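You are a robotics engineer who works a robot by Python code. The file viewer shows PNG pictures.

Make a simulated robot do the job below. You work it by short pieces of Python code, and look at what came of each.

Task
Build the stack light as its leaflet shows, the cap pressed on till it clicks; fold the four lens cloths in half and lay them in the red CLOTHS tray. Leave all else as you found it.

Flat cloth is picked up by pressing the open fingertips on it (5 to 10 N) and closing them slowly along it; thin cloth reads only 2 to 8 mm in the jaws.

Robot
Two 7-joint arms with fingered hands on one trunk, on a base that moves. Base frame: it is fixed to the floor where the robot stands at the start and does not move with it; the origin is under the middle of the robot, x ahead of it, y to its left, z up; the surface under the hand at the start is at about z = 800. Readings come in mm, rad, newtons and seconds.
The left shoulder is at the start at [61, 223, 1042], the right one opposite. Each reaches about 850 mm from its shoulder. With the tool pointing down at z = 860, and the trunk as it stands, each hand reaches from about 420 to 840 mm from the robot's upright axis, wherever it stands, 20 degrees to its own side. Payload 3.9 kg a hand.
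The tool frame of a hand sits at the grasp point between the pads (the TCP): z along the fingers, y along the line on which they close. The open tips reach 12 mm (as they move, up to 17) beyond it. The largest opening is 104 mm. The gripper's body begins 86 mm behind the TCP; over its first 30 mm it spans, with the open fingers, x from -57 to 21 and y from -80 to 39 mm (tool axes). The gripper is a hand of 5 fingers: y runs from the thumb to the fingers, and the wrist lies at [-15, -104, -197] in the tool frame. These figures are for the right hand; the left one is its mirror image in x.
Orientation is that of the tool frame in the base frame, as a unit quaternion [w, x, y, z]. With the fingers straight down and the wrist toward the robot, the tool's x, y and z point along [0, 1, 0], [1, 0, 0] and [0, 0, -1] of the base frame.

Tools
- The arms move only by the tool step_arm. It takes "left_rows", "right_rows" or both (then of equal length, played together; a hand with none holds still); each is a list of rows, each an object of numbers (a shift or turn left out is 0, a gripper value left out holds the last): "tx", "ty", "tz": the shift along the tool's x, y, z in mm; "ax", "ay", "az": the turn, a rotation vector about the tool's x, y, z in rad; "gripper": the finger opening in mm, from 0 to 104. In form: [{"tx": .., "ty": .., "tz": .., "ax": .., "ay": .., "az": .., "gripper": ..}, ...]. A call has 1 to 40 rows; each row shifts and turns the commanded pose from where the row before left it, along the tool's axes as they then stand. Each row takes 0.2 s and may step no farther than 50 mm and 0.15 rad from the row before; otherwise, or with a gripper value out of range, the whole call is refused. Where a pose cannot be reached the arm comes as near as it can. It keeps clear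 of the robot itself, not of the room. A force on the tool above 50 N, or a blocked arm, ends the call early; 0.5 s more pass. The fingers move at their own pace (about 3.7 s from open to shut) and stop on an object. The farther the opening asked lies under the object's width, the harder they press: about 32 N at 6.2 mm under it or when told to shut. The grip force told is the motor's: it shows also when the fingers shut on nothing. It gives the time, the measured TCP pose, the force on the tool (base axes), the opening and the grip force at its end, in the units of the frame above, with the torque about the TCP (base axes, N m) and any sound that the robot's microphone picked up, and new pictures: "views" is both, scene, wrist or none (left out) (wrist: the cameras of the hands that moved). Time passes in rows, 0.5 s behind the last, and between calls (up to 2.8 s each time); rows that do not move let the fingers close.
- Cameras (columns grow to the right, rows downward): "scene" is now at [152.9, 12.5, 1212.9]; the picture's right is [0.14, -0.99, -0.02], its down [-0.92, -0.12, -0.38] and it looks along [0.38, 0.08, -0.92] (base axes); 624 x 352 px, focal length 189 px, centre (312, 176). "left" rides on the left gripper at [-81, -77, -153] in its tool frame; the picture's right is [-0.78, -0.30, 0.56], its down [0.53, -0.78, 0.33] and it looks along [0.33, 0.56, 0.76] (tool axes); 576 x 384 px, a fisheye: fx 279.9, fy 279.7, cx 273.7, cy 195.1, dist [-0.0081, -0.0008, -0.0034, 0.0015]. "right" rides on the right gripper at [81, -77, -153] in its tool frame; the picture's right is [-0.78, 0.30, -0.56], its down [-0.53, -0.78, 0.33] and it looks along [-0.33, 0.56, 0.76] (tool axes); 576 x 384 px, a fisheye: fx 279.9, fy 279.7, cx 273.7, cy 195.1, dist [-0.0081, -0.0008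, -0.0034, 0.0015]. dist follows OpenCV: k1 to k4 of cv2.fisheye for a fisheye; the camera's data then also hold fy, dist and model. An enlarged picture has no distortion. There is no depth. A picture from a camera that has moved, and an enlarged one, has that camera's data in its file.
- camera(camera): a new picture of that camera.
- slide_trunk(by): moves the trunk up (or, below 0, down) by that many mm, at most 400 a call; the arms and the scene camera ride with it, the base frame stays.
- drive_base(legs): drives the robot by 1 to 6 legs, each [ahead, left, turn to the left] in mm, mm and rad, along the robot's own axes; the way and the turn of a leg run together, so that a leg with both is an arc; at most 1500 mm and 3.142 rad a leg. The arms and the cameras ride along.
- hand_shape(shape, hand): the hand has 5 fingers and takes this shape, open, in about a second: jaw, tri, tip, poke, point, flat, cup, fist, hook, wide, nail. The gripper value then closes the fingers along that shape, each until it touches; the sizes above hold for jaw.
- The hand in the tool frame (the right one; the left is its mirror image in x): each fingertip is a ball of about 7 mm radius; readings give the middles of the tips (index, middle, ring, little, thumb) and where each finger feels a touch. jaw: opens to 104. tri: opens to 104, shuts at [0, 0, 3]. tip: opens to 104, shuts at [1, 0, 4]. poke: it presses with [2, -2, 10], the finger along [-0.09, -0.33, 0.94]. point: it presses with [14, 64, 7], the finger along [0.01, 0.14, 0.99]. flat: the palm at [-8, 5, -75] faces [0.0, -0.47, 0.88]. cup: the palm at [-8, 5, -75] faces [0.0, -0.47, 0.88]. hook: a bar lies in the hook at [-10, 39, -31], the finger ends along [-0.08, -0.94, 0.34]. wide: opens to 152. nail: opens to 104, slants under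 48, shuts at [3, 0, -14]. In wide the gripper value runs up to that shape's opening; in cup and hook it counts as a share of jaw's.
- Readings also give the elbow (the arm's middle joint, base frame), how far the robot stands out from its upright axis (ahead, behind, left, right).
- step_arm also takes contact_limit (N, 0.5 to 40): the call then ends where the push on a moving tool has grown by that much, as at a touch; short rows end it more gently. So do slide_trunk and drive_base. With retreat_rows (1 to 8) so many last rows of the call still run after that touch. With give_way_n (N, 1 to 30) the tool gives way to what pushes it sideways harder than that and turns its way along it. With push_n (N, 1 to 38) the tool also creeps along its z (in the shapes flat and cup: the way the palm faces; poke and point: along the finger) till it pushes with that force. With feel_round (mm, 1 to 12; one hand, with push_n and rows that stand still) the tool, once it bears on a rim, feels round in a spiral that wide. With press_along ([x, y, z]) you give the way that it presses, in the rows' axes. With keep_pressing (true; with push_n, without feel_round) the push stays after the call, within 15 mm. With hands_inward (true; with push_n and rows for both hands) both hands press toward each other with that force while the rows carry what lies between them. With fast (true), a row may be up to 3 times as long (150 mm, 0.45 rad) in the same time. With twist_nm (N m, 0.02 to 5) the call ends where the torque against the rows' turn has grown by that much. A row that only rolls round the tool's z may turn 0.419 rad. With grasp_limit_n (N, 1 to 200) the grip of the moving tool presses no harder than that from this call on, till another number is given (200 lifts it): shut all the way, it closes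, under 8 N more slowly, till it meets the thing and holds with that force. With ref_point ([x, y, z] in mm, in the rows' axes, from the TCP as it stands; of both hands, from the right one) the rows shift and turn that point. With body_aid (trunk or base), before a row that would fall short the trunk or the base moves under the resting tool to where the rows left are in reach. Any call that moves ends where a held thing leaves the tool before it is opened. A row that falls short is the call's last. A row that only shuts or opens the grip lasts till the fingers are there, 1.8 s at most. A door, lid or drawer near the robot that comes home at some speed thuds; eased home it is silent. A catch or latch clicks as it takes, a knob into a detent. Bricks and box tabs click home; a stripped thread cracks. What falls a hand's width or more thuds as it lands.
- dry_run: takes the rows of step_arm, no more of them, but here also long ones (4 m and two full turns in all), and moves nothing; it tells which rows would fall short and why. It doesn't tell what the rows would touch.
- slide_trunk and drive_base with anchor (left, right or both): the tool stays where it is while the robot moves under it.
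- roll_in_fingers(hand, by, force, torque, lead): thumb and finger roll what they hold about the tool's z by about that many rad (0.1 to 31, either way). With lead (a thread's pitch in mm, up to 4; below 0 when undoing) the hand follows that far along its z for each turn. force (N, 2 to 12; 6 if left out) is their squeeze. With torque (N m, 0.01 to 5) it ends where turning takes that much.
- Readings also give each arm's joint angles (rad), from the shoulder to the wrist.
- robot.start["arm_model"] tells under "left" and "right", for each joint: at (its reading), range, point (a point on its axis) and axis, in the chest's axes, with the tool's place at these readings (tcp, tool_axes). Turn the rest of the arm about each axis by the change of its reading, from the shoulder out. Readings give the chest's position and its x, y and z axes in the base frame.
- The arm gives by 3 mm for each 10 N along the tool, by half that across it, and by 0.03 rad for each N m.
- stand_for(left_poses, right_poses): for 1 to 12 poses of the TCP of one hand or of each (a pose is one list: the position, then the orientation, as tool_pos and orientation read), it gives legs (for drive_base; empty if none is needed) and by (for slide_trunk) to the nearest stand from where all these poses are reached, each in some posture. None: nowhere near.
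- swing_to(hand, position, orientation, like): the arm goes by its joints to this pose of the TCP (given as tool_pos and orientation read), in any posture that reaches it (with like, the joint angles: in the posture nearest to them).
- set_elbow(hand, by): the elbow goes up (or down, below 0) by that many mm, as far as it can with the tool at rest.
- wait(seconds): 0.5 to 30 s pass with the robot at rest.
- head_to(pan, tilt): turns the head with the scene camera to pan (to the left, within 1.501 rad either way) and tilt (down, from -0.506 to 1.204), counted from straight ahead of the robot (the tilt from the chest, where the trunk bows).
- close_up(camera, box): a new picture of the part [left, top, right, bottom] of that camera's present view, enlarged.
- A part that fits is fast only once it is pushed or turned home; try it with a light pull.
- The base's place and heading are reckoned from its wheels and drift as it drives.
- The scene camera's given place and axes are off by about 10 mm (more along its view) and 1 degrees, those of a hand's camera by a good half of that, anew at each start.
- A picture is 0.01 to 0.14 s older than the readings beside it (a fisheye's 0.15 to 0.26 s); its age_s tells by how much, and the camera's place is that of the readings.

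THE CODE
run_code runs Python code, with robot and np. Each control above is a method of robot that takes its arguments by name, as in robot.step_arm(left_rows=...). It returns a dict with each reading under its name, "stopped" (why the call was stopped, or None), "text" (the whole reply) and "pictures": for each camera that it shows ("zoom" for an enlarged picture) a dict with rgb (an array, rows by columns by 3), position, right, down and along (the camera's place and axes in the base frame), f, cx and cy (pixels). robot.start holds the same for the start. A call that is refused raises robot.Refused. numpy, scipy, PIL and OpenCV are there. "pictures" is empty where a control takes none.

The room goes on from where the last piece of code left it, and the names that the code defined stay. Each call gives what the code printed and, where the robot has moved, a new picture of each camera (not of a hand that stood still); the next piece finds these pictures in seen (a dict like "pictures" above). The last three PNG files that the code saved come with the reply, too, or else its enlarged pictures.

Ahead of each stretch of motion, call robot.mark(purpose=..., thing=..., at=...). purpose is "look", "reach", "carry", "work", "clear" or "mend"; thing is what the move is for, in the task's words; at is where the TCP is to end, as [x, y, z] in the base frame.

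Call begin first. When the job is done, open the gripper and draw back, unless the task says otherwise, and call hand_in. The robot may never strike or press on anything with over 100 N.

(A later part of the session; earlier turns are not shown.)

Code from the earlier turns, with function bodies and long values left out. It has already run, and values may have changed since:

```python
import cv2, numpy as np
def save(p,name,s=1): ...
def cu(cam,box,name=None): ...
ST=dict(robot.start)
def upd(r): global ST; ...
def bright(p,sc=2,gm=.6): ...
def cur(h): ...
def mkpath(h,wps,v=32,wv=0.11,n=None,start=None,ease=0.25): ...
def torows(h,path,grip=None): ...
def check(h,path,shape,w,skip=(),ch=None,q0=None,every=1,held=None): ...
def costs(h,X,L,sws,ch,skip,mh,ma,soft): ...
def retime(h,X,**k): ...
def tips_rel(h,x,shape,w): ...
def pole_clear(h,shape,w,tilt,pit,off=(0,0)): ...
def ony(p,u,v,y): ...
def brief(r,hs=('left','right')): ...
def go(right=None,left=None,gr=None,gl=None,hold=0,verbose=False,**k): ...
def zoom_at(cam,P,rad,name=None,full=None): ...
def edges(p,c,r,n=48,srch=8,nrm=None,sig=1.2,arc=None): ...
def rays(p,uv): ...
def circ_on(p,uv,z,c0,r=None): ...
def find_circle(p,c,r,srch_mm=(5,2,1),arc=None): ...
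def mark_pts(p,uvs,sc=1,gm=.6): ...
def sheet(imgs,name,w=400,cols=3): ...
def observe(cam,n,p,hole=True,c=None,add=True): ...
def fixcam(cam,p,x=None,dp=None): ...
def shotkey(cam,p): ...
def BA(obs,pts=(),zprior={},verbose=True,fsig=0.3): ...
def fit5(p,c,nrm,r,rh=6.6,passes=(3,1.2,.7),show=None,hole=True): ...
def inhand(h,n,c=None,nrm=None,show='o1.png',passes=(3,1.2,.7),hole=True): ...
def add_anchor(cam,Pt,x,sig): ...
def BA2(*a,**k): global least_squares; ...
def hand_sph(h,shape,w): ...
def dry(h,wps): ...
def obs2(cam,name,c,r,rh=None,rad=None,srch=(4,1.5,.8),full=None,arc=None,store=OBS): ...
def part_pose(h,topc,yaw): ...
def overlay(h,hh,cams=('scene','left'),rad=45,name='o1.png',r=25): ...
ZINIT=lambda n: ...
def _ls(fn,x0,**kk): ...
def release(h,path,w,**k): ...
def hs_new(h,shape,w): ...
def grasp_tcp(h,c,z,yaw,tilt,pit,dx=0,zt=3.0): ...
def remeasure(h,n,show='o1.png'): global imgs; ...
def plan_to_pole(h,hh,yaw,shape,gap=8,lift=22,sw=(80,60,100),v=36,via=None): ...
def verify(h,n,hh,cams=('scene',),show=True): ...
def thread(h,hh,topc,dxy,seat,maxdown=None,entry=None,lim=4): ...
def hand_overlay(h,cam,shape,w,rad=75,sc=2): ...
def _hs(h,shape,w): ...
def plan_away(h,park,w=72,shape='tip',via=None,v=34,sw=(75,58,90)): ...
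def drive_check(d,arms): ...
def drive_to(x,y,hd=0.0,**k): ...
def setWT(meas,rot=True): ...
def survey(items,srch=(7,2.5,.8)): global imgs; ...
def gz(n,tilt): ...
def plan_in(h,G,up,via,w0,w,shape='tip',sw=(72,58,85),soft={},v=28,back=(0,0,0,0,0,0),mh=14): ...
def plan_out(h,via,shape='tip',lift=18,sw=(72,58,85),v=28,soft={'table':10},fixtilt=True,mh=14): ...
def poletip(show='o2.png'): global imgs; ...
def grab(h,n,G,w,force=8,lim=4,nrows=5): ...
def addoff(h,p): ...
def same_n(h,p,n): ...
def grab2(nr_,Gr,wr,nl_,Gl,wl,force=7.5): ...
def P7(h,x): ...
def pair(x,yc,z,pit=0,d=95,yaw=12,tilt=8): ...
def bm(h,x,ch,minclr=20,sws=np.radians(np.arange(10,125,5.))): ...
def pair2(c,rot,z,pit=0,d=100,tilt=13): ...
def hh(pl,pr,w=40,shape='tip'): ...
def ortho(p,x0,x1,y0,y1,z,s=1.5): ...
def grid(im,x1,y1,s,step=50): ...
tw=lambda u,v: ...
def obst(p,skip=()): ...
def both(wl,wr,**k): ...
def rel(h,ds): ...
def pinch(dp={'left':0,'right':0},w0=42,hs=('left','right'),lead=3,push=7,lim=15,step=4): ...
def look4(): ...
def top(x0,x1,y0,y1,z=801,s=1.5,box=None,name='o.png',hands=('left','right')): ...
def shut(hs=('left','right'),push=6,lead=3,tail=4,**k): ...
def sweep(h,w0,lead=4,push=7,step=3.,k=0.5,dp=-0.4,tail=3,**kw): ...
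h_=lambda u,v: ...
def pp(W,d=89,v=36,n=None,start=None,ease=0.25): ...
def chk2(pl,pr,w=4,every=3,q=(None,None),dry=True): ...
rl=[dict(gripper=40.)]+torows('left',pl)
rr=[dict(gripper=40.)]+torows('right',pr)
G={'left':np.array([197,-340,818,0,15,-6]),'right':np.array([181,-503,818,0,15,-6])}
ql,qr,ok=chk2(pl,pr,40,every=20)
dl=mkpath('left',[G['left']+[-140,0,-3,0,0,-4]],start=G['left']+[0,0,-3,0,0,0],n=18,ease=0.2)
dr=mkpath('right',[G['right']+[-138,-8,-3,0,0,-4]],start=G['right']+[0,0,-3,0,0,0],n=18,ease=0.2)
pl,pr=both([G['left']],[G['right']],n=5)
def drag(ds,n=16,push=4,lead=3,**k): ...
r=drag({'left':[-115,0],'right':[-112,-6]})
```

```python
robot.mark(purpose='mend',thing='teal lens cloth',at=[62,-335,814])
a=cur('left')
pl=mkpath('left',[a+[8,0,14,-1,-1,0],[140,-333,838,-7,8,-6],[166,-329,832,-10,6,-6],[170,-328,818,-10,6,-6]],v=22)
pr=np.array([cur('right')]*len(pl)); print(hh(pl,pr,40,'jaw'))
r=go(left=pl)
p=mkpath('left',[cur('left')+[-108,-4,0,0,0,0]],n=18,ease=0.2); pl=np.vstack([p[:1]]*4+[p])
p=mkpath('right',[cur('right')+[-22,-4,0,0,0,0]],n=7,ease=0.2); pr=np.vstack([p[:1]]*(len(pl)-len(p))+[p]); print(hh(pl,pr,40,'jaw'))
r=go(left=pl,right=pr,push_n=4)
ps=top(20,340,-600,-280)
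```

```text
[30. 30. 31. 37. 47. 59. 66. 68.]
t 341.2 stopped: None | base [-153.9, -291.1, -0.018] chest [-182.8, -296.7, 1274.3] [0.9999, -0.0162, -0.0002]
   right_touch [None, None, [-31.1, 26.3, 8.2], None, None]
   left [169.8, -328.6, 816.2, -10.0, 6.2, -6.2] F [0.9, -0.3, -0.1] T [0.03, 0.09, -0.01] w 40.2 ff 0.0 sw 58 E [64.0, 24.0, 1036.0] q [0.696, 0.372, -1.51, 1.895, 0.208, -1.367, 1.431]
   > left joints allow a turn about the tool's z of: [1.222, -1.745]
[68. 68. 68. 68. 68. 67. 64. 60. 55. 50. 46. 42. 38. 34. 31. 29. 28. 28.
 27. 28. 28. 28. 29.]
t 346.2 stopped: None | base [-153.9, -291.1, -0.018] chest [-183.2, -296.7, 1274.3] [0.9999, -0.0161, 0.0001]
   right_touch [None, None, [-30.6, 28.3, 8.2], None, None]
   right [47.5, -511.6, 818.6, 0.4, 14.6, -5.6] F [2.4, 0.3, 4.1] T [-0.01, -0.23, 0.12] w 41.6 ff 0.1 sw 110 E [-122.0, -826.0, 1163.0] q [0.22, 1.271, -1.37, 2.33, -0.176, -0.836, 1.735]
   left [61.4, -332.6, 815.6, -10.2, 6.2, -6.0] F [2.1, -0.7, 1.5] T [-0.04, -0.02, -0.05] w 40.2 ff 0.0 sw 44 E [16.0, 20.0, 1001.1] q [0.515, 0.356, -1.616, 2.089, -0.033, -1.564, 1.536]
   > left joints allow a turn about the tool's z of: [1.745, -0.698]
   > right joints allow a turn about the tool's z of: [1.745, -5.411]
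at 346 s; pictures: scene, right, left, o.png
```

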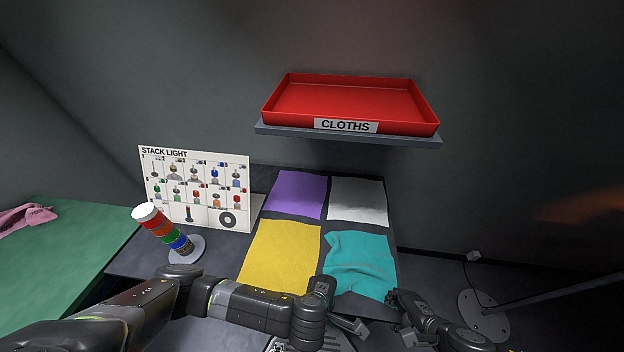

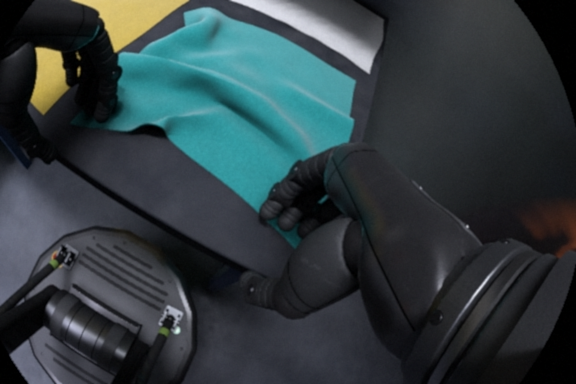

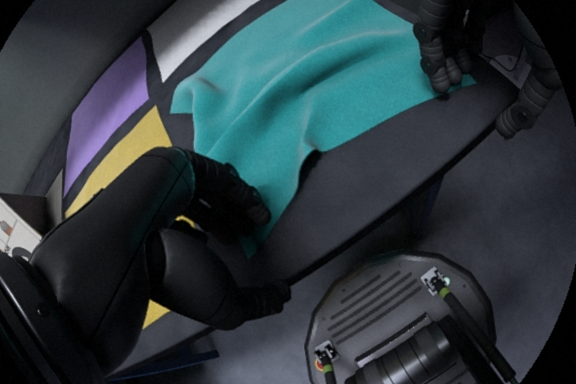

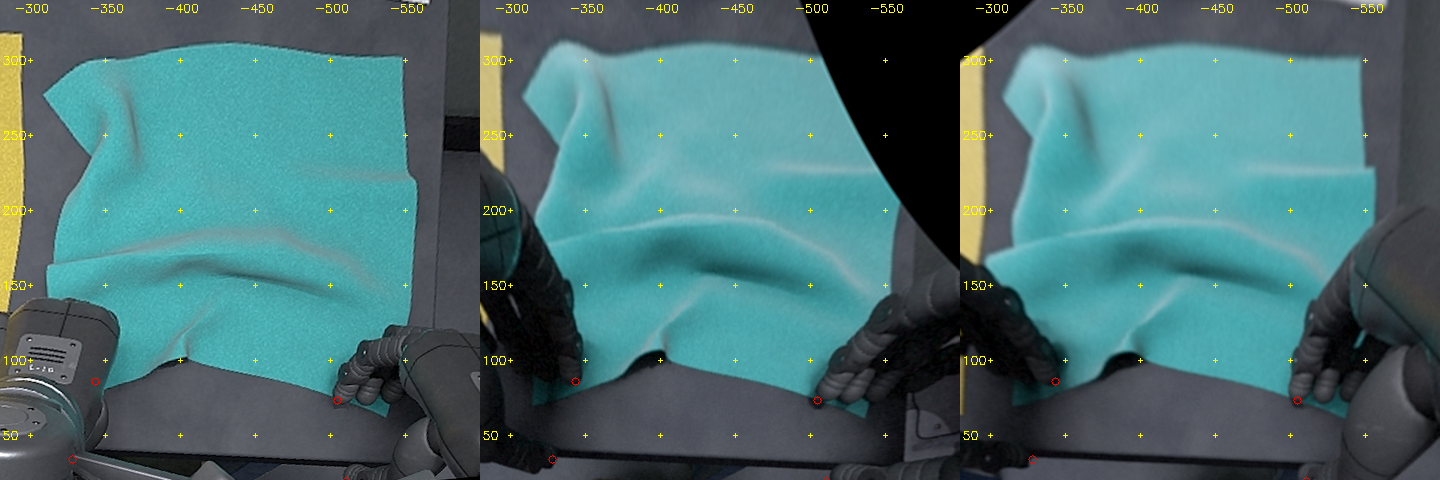

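```python
G={'left':np.array([105,-341,816,-9,6,0.]),'right':np.array([99,-519,816,9,6,0.])}
a=cur('left'); b=cur('right')
pl,pr=both([a+[3,0,12,0,0,0],[88,-338,835,-9,6,-3],G['left']+[0,0,10,0,0,0],G['left']],[b+[3,0,12,0,0,0],[78,-517,835,6,10,-3],G['right']+[0,0,10,0,0,0],G['right']],v=16)
ql,qr,ok=chk2(pl,pr,36,every=20); print(len(pl))
if ok:
    robot.mark(purpose='mend',thing='teal lens cloth',at=[99,-519,813])
    r=go(left=pl,right=pr,gl=36,gr=36); print(ST['left_fingertips'],ST['right_fingertips'])
    ps=top(20,200,-580,-290,s=1.65)
```

```text
0 [61, -333, 816, -10, 6, -6] table:1 foot:286 | sw 44 arm table:161 base:143 base:116 | j4 0.43
7 [105, -341, 816, -9, 6, 0] table:4 foot:278 | sw 48 arm table:152 base:140 base:118 | j4 0.50
0 [48, -512, 819, 0, 15, -6] table:2 shelf:358 | sw 110 arm table:192 table:192 table:192 | j4 0.19
7 [99, -519, 816, 9, 6, 0] table:4 shelf:326 | sw 101 arm table:176 table:176 table:176 | j4 0.26
hands 15.0
every row is in reach
8
t 348.8 stopped: None | base [-153.9, -291.1, -0.018] chest [-183.4, -296.9, 1274.5] [0.9999, -0.0162, 0.0003]
   right [97.9, -519.5, 813.7, 8.5, 6.6, -0.2] F [-1.0, -0.1, 0.8] T [0.12, -0.11, 0.04] w 36.6 ff 0.0 sw 101 E [-104.0, -818.0, 1148.0] q [0.319, 1.204, -1.354, 2.25, -0.113, -0.846, 1.487]
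   left [105.2, -340.2, 814.5, -8.9, 6.0, -0.3] F [0.7, -0.4, -0.9] T [0.01, 0.03, 0.0] w 35.2 ff 0.1 sw 47 E [27.0, 15.0, 1006.0] q [0.55, 0.34, -1.6, 2.011, -0.094, -1.504, 1.541]
   > left joints allow a turn about the tool's z of: [1.745, -0.873]
   > right joints allow a turn about the tool's z of: [1.396, -0.873]
[[-5.1, 26.2, 4.2], [10.8, 24.2, 3.9], [27.9, 26.1, 1.0], [42.6, 27.9, -12.2], [-0.2, -25.4, 2.9]] [[5.2, 24.8, 3.6], [-10.4, 24.6, 4.2], [-28.7, 25.1, 0.4], [-42.7, 27.9, -11.7], [-0.2, -26.1, 3.0]]
at 349 s; pictures: scene, right, left, o.png
```

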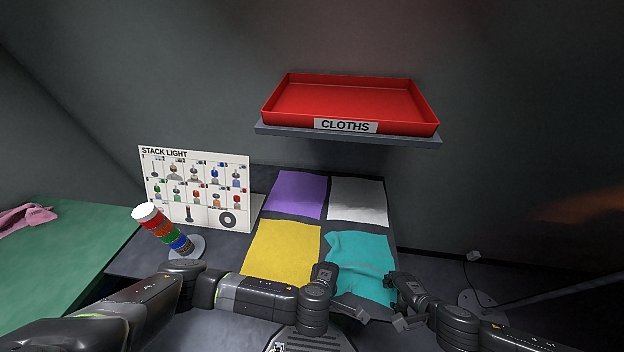

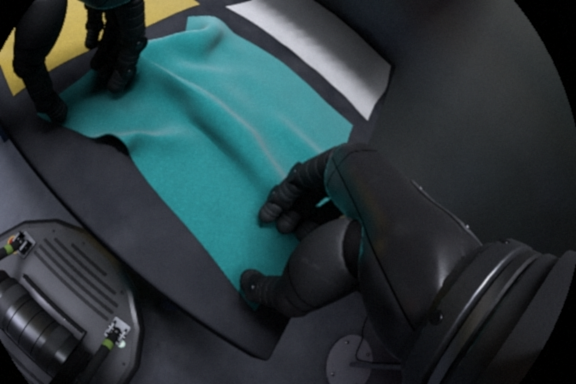

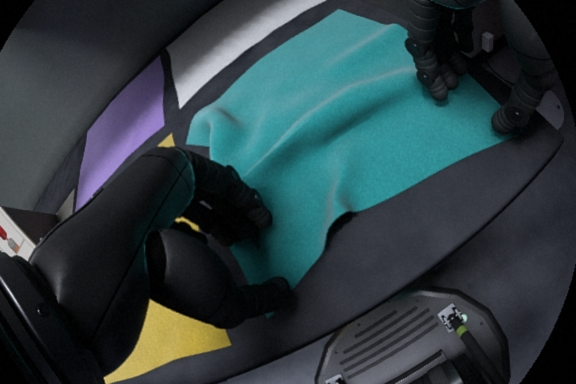

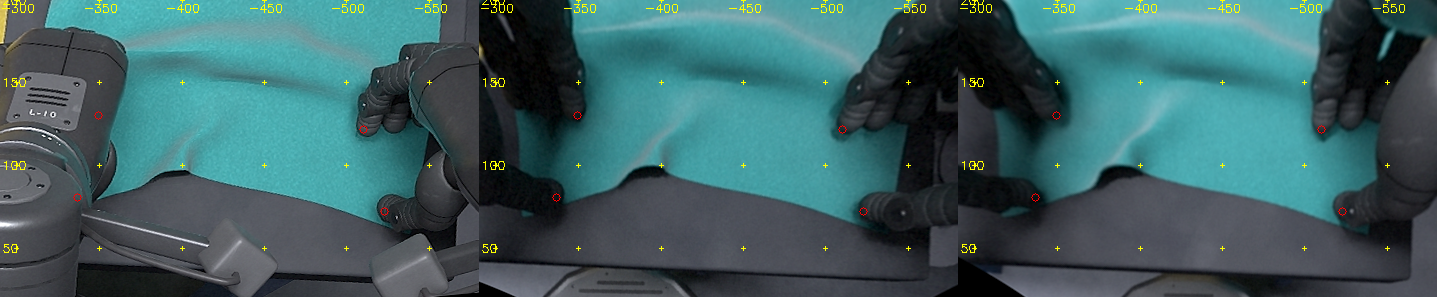

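```python
robot.mark(purpose='work',thing='teal lens cloth',at=[81,-522,813])
r=sweep(('left','right'),36,lead=3,dp=0); print(ST['left_fingertips'],ST['right_fingertips'])
ps=top(20,200,-580,-290,s=1.65)
def look4():
    a=cu('left',[440,60,576,190]); b=cu('right',[0,50,130,180]); c=cu('left',[200,180,340,320]); d=cu('right',[200,180,340,320])
    save(np.vstack([np.hstack([bright(a,1,.5),bright(b,1,.5)]),np.hstack([bright(c,1,.5),bright(d,1,.5)])]),'z.png')
look4()
```

```text
t 350.5 stopped: stopped in row 6 (right hand): the held thing left the tool; the commanded pose is now the measured one | base [-154.0, -291.1, -0.018] chest [-184.0, -297.1, 1274.4] [0.9999, -0.0164, 0.0008]
   right [98.6, -519.9, 812.5, 8.6, 6.2, 0.4] F [-0.7, -0.5, 1.5] T [0.08, -0.05, 0.02] w 23.5 ff 0.0 sw 101 E [-105.0, -818.0, 1146.0] q [0.311, 1.201, -1.351, 2.244, -0.136, -0.845, 1.492]
   left [105.5, -341.9, 812.7, -8.9, 5.8, 0.3] F [0.4, 0.1, 0.5] T [-0.04, 0.04, -0.02] w 23.7 ff 0.0 sw 47 E [25.0, 13.0, 1004.0] q [0.543, 0.335, -1.602, 2.002, -0.11, -1.501, 1.541]
   > left joints allow a turn about the tool's z of: [1.745, -0.873]
   > right joints allow a turn about the tool's z of: [1.396, -0.873]
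   > stopped in row 6 (right hand): the held thing left the tool; the commanded pose is now the measured one
[[-6.3, 19.5, 4.5], [11.5, 19.0, 2.1], [27.8, 21.4, -0.2], [42.6, 22.6, -12.0], [-0.7, -20.2, 3.0]] [[6.2, 20.0, 3.9], [-10.7, 18.2, 2.4], [-27.3, 21.1, 0.0], [-42.8, 22.9, -11.6], [0.2, -19.5, 3.2]]
at 350 s; pictures: scene, right, left, o.png, z.png
```

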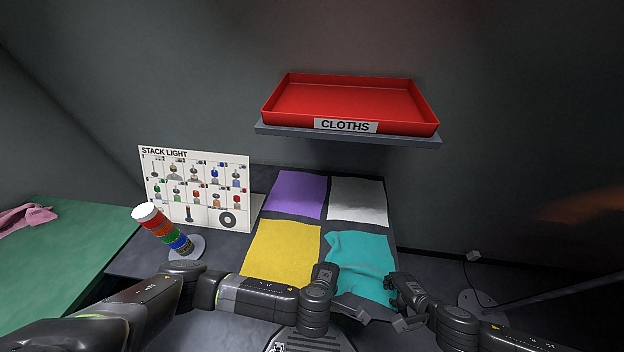

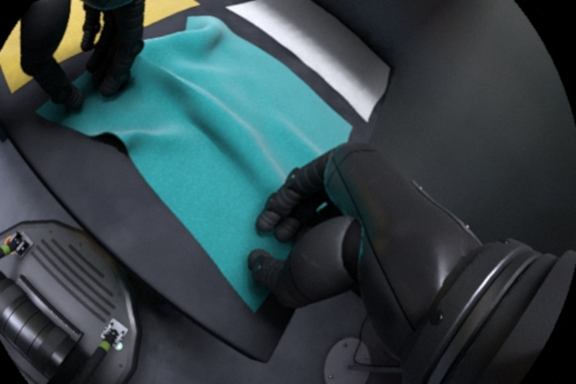

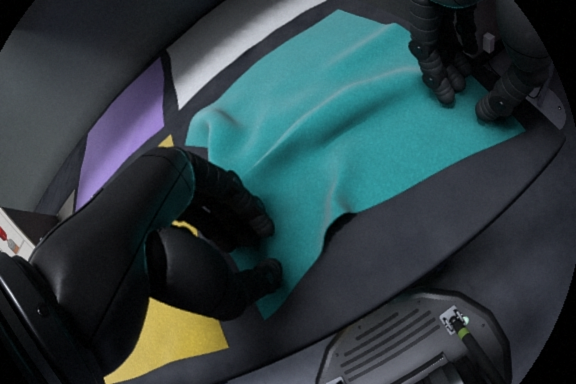

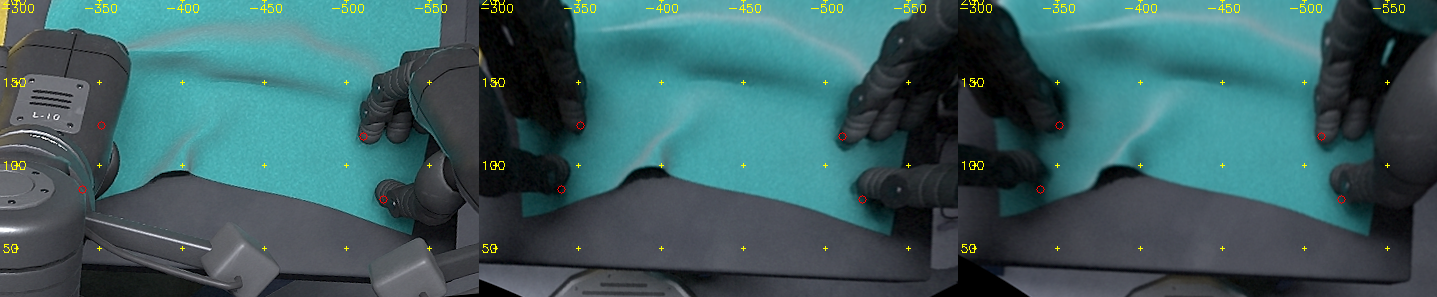

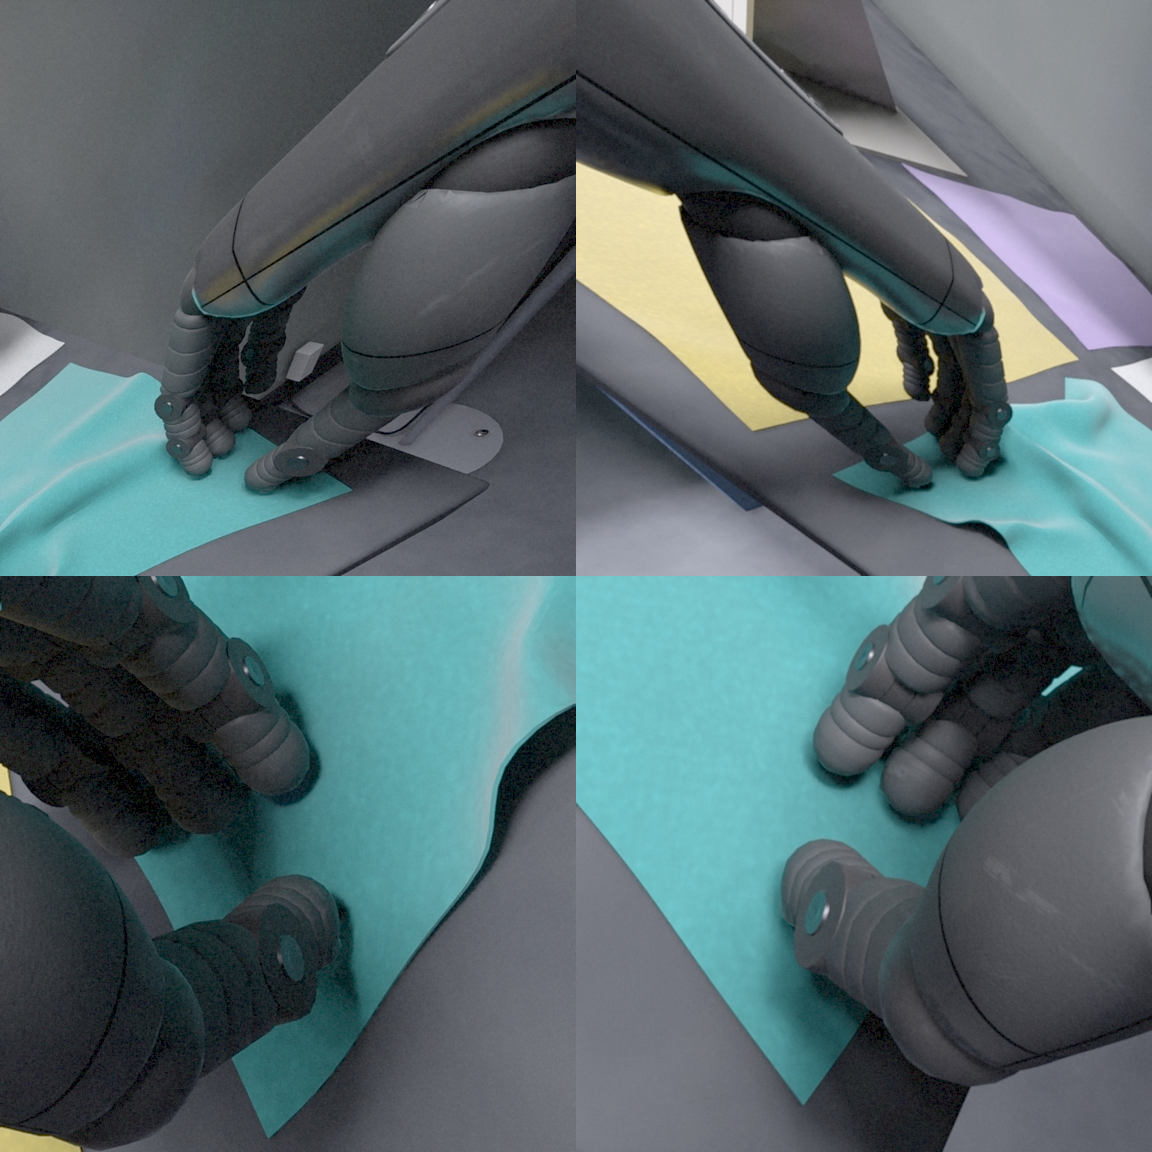

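```python
ps=top(40,360,-320,0)
Y={'left':np.array([201.5,-64,816,-2.6-4,3,0.5]),'right':np.array([192.5,-262,816,-2.6+4,3,0.5])}
a=cur('left'); b=cur('right')
pl,pr=both([a+[2,2,16,0,0,0],[140,-260,862,-8,6,0],[190,-100,862,-7,4,0.5],Y['left']+[0,0,16,0,0,0]],[b+[2,2,16,0,0,0],[133,-447,862,6,6,0],[182,-296,862,2,4,0.5],Y['right']+[0,0,16,0,0,0]],v=34)
ql,qr,ok=chk2(pl,pr,72,every=3); print(len(pl))
```

```text
0 [106, -342, 813, -9, 6, 0] table:1 foot:278 | sw 47 arm table:154 base:143 base:120 | j6 0.51
3 [119, -317, 849, -9, 6, 0] table:36 leaf:257 | sw 51 arm table:153 base:118 base:93 | j4 0.39
6 [152, -224, 862, -8, 6, 0] table:50 leaf:164 | sw 67 arm base:181 base:84 base:61 | j4 0.27
9 [180, -132, 862, -7, 5, 0] table:50 leaf:74 | sw 85 arm base:161 base:113 base:105 | j4 0.27
12 [200, -70, 839, -7, 3, 0] leaf:19 table:27 | sw 95 arm base:131 base:101 base:89 | j4 0.39
13 [202, -64, 832, -7, 3, 0] leaf:14 table:21 | sw 96 arm base:127 base:98 base:85 | j4 0.42
0 [99, -520, 812, 9, 6, 0] table:0 shelf:330 | sw 101 arm table:172 table:172 table:172 | j4 0.27
3 [112, -497, 848, 8, 6, 0] table:36 shelf:300 | sw 91 arm table:205 table:205 table:205 | j4 0.17
6 [146, -412, 862, 5, 6, 0] table:50 shelf:268 | sw 65 arm table:203 table:217 table:217 | j4 0.23
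9 [173, -325, 862, 3, 5, 0] table:50 shelf:252 | sw 51 arm table:157 table:176 shelf:215 | j4 0.41
12 [191, -267, 839, 1, 3, 0] table:27 leaf:223 | sw 46 arm table:141 table:157 table:194 | j6 0.48
13 [193, -262, 832, 1, 3, 0] table:21 leaf:216 | sw 46 arm table:140 table:155 table:187 | j6 0.49
hands 2.0
every row is in reach
14
at 350 s; pictures: scene, o.png
```

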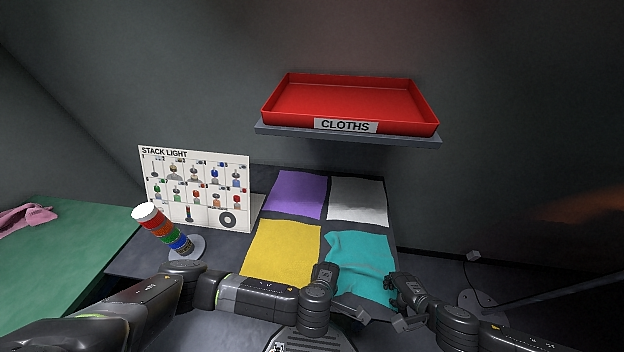

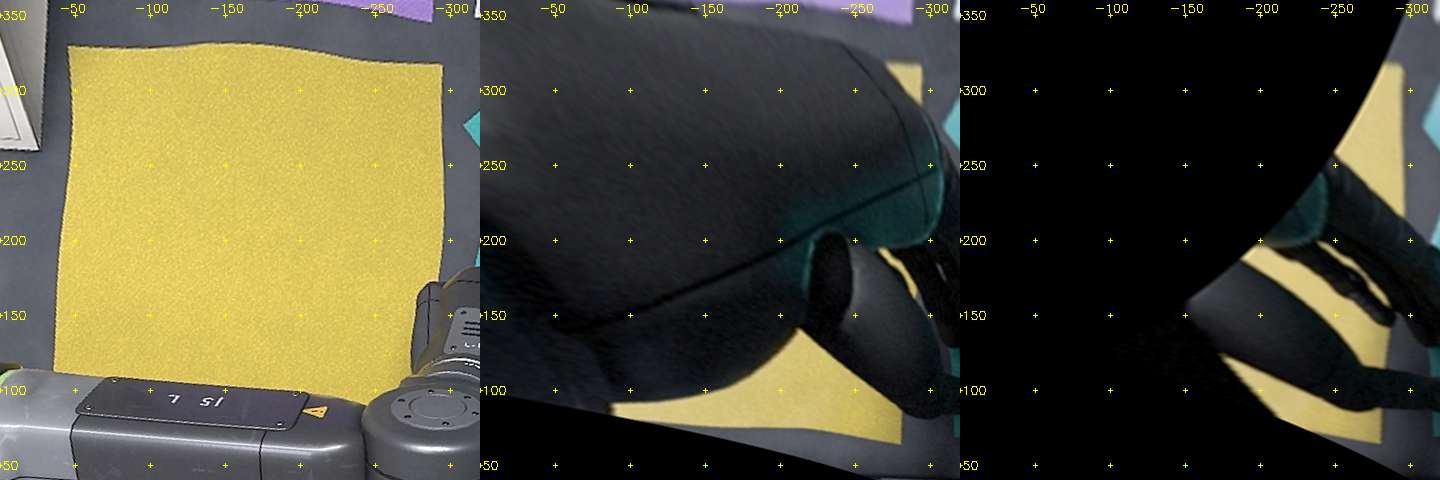

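```python
Y={'left':np.array([202,-71,816,-2.6-4,3,0.5]),'right':np.array([192.5,-268,816,-2.6+4,3,0.5])}
check('left',[Y['left']-[0,0,4,0,0,0]],'jaw',70,skip=('table',))
a=cur('left'); b=cur('right')
pl,pr=both([a+[2,2,16,0,0,0],[140,-260,862,-8,6,0],[188,-105,858,-7,4,0.5],Y['left']+[0,0,14,0,0,0],Y['left']],[b+[2,2,16,0,0,0],[133,-447,862,6,6,0],[180,-301,858,2,4,0.5],Y['right']+[0,0,14,0,0,0],Y['right']],v=30)
ql,qr,ok=chk2(pl,pr,70,every=30); n=len(pl)-1
if ok:
    robot.mark(purpose='reach',thing='yellow lens cloth',at=[192,-268,813])
    gg=[24,24,24]+[70]*(n-3)
    r=go(left=pl,right=pr,gl=gg,gr=gg); print(ST['left_fingertips'],ST['right_fingertips'])
    ps=top(40,360,-320,0)
```

```text
0 [202, -71, 812, -7, 3, 0] leaf:4 foot:10 | sw 97 arm base:130 base:96 base:80 | j4 0.47
0 [106, -342, 813, -9, 6, 0] table:1 foot:278 | sw 47 arm table:154 base:143 base:120 | j6 0.51
15 [202, -71, 816, -7, 3, 0] table:4 leaf:6 | sw 95 arm base:132 base:98 base:81 | j4 0.46
0 [99, -520, 812, 9, 6, 0] table:0 shelf:330 | sw 101 arm table:172 table:172 table:172 | j4 0.27
15 [192, -268, 816, 1, 3, 0] table:4 leaf:221 | sw 46 arm table:143 table:154 table:171 | j6 0.54
hands 1.0
every row is in reach
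t 354.7 stopped: None | base [-153.9, -291.0, -0.018] chest [-182.4, -293.5, 1274.2] [0.9999, -0.0162, -0.0005]
   right [194.1, -267.6, 815.2, 1.4, 3.0, 0.4] F [-0.2, -0.3, -0.2] T [0.07, -0.05, 0.02] w 72.0 ff 0.1 sw 47 E [25.0, -593.0, 1005.0] q [0.557, 0.279, -1.389, 1.827, -0.035, -1.47, 1.396]
   left [202.6, -70.7, 813.6, -6.5, 3.5, 0.3] F [0.6, -0.1, -1.0] T [-0.03, 0.01, -0.01] w 70.6 ff 0.1 sw 94 E [-32.0, 206.0, 1140.0] q [0.635, 1.089, -1.452, 2.059, 0.131, -0.871, 1.4]
   > left joints allow a turn about the tool's z of: [0.698, -2.094]
   > right joints allow a turn about the tool's z of: [0.873, -1.396]
[[-6.4, 42.1, 3.9], [10.4, 41.7, 4.6], [28.3, 42.2, -0.1], [42.5, 44.1, -13.5], [0.4, -43.2, 3.2]] [[5.2, 42.1, 4.7], [-11.1, 42.0, 3.7], [-26.4, 41.8, 0.1], [-42.4, 44.6, -13.4], [0.0, -43.2, 3.8]]
at 355 s; pictures: scene, right, left, o.png
```

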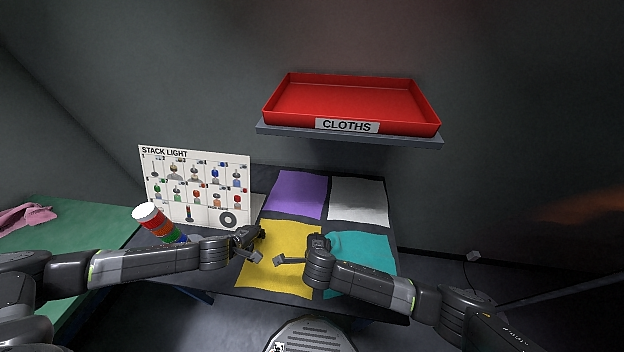

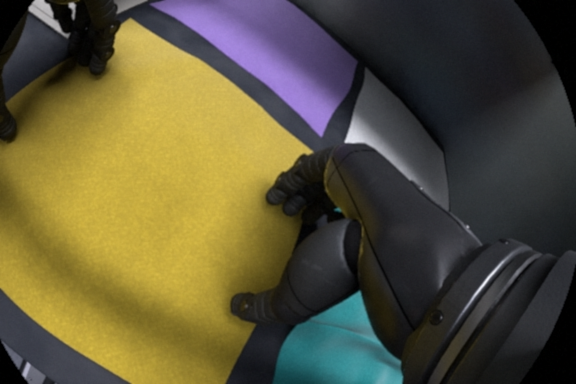

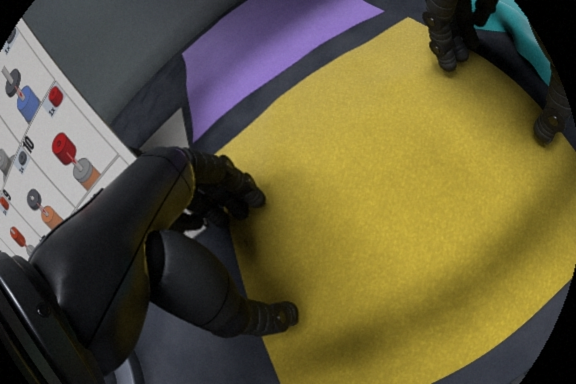

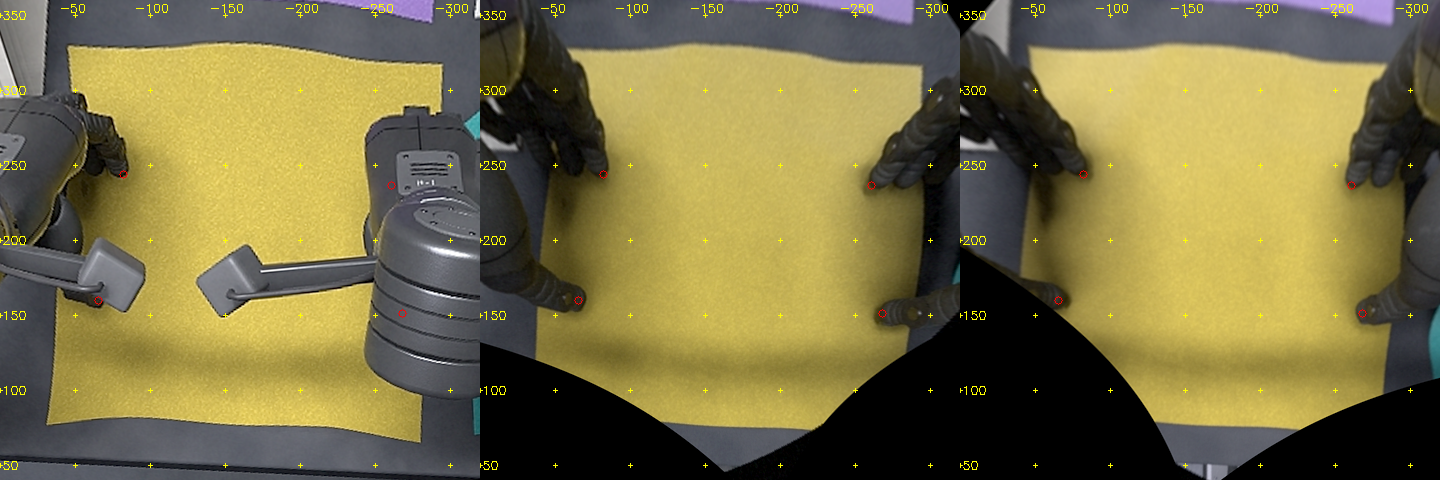

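```python
def sweep2(hs,w0,w1,lead=4,push=7,step=3.,k=0.5,dp=0.,tail=0,**kw):
    ws=[w0]*lead+list(np.arange(w0-step,w1+1.4,-step))+[w1]*(1+tail); a={}
    for h in hs:
        y=np.radians(cur(h)[3]); d=dp[h] if isinstance(dp,dict) else dp
        ds=[[-(w0-w)*k*np.cos(y),-(w0-w)*k*np.sin(y),0,0,0,d*(w0-w)/max(w0-w1,1)] for w in ws]
        a[h]=rel(h,ds); a['g'+h[0]]=ws
    return go(**a,push_n=push,**kw)
robot.mark(purpose='work',thing='yellow lens cloth',at=[160,-268,812])
r=sweep2(('left','right'),70,37); print(ST['left_fingertips'],ST['right_fingertips'])
ps=top(40,360,-320,0); look4()
```

```text
t 358.3 stopped: stopped in row 15 (right hand): the held thing left the tool; the commanded pose is now the measured one | base [-154.0, -291.0, -0.018] chest [-182.9, -293.8, 1274.2] [0.9999, -0.0162, -0.0001]
   right [180.0, -266.9, 812.1, 1.5, 3.0, 0.8] F [-0.8, -0.2, 4.8] T [0.08, -0.1, 0.01] w 33.1 ff 0.1 sw 45 E [16.0, -593.0, 1000.0] q [0.527, 0.281, -1.403, 1.848, -0.073, -1.484, 1.408]
   left [191.1, -69.4, 812.3, -6.5, 3.1, 1.1] F [2.1, -0.4, 4.8] T [0.02, 0.07, -0.01] w 34.3 ff 0.1 sw 95 E [-40.0, 209.0, 1139.0] q [0.597, 1.103, -1.445, 2.086, 0.073, -0.883, 1.428]
   > left joints allow a turn about the tool's z of: [1.047, -1.92]
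   > right joints allow a turn about the tool's z of: [1.047, -1.396]
   > stopped in row 15 (right hand): the held thing left the tool; the commanded pose is now the measured one
[[-6.0, 27.3, 3.8], [10.6, 24.9, 4.3], [28.2, 25.8, -0.6], [43.3, 28.0, -12.6], [0.0, -23.2, 2.9]] [[5.8, 26.1, 4.4], [-10.5, 23.7, 4.3], [-27.4, 25.9, 1.6], [-42.4, 28.0, -11.4], [-0.3, -22.7, 3.0]]
at 359 s; pictures: scene, right, left, o.png, z.png
```

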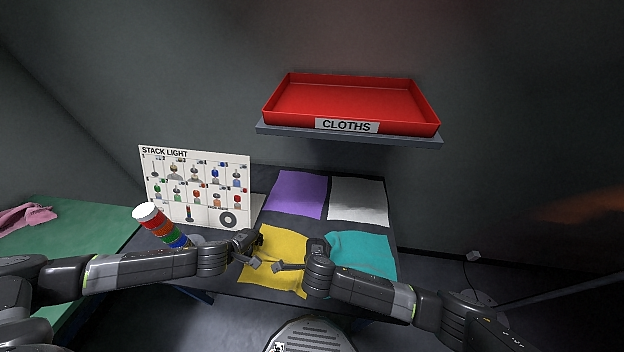

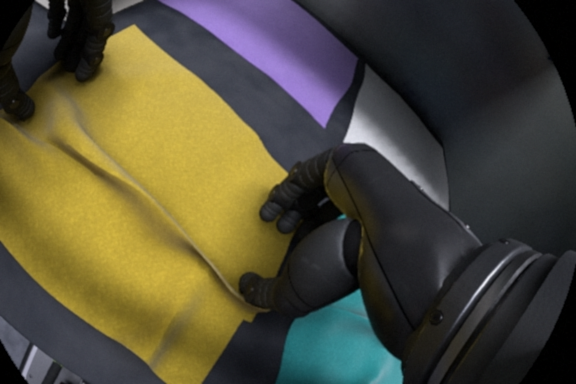

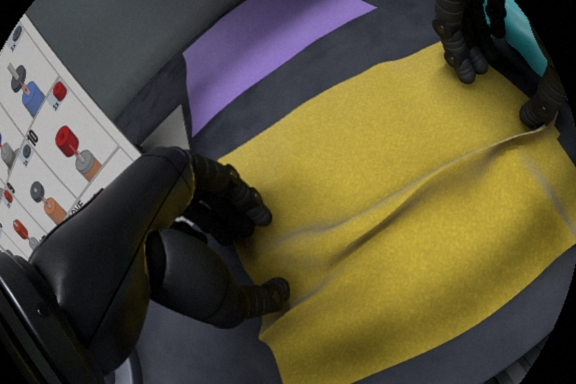

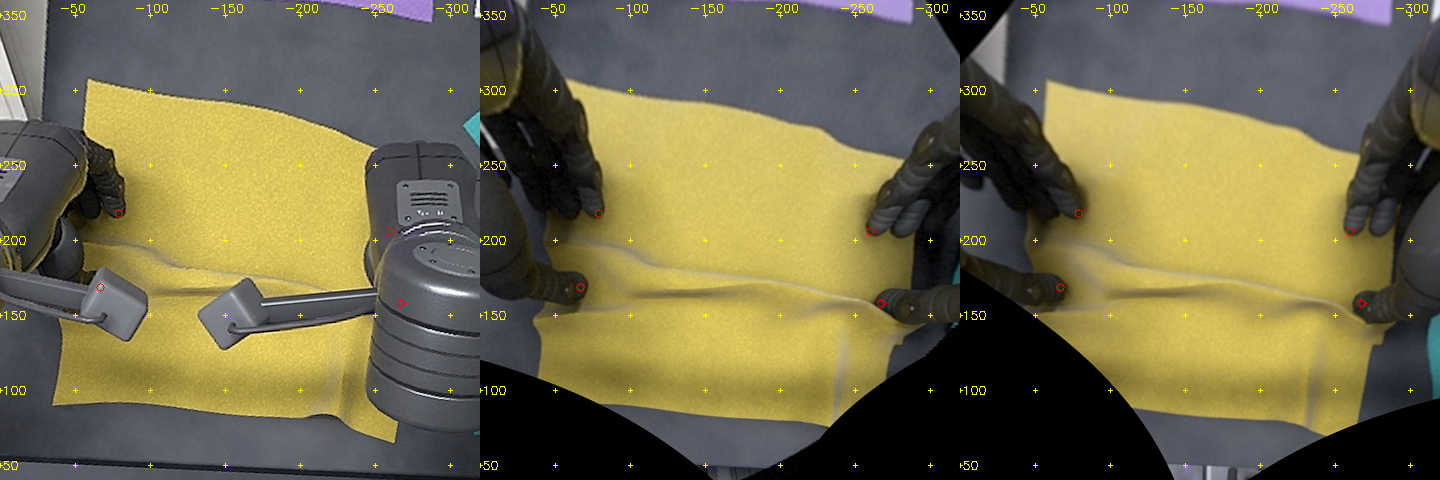

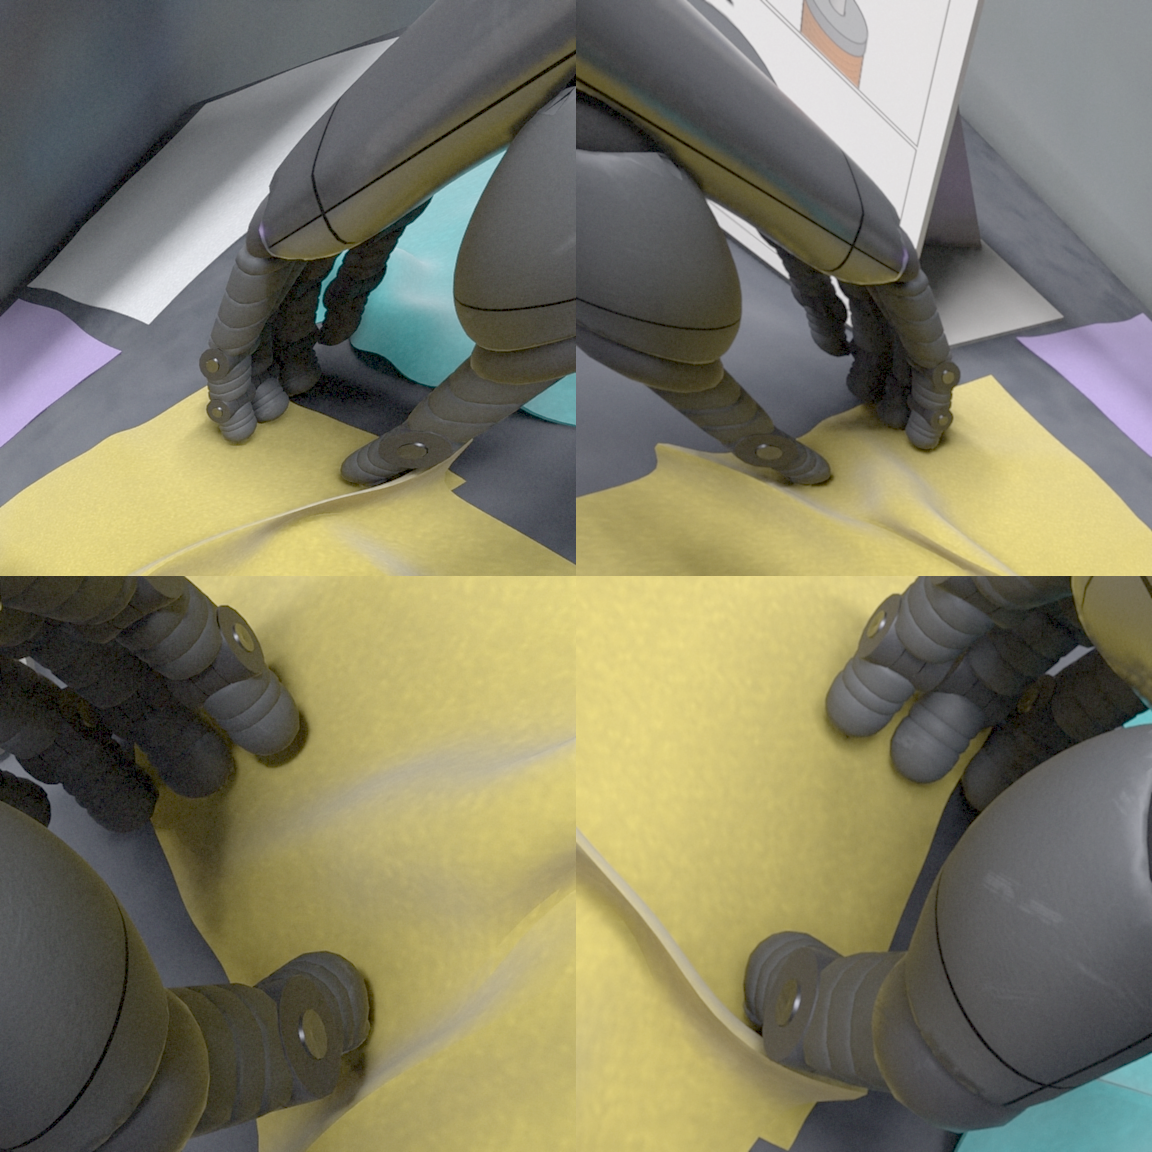

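```python
robot.mark(purpose='mend',thing='yellow lens cloth',at=[152,-266,835])
b=cur('right')
pr=mkpath('right',[b+[3,0,14,0,1,0],b+[-4,0,32,1,4,0],[154,-266,846,3,7,0]],v=14); n=len(pr)-1
print(hh([cur('left')]*len(pr),pr,50,'jaw'))
r=go(right=pr,gr=[33]*3+[56]*(n-3))
robot.mark(purpose='work',thing='yellow lens cloth',at=[172,-68,812])
ws=[34]*4+list(np.arange(31,1.5,-3.))+[0]*3; y=np.radians(-6.5)
ds=[[-(34-w)*.56*np.cos(y),-(34-w)*.56*np.sin(y),0,0,0,0.7*min(1,(i+1)/2)] for i,w in enumerate(ws)]
r=go(left=rel('left',ds),gl=ws,push_n=7); print(ST['left_fingertips'])
ps=top(40,360,-320,0); look4()
```

```text
[ 2.  3.  8. 21. 26. 29. 31.]
t 360.7 stopped: None | base [-153.9, -291.1, -0.018] chest [-182.5, -293.9, 1273.7] [0.9999, -0.0162, -0.0004]
   right [154.1, -265.6, 844.1, 3.0, 7.2, 0.1] F [-0.8, -0.4, -0.3] T [0.08, -0.12, 0.01] w 54.3 ff 0.1 sw 44 E [10.0, -610.0, 1000.0] q [0.511, 0.332, -1.391, 2.014, -0.047, -1.524, 1.415]
   > right joints allow a turn about the tool's z of: [0.873, -1.396]
t 364.6 stopped: None | base [-153.9, -291.0, -0.018] chest [-183.1, -294.1, 1273.7] [0.9999, -0.0162, 0.0001]
   left_mean force [3.77, 2.12, 8.41]
   left_touch [[-2.4, 14.9, 12.1], None, None, None, None]
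   right_mean force [-0.53, -0.33, -0.4]
   left [173.5, -66.8, 811.3, -6.6, 3.1, 1.9] F [3.2, 2.0, 8.2] T [-0.12, -0.17, 0.04] w 6.9 ff 31.9 sw 97 E [-52.0, 214.0, 1141.0] q [0.539, 1.133, -1.44, 2.126, -0.014, -0.885, 1.478]
   > left joints allow a turn about the tool's z of: [1.047, -1.92]
[[-7.2, 14.3, 4.0], [11.2, 8.0, 2.5], [27.6, 7.1, -0.1], [42.4, 8.2, -12.4], [-2.4, 2.9, -2.4]]
at 365 s; pictures: scene, right, left, o.png, z.png
```

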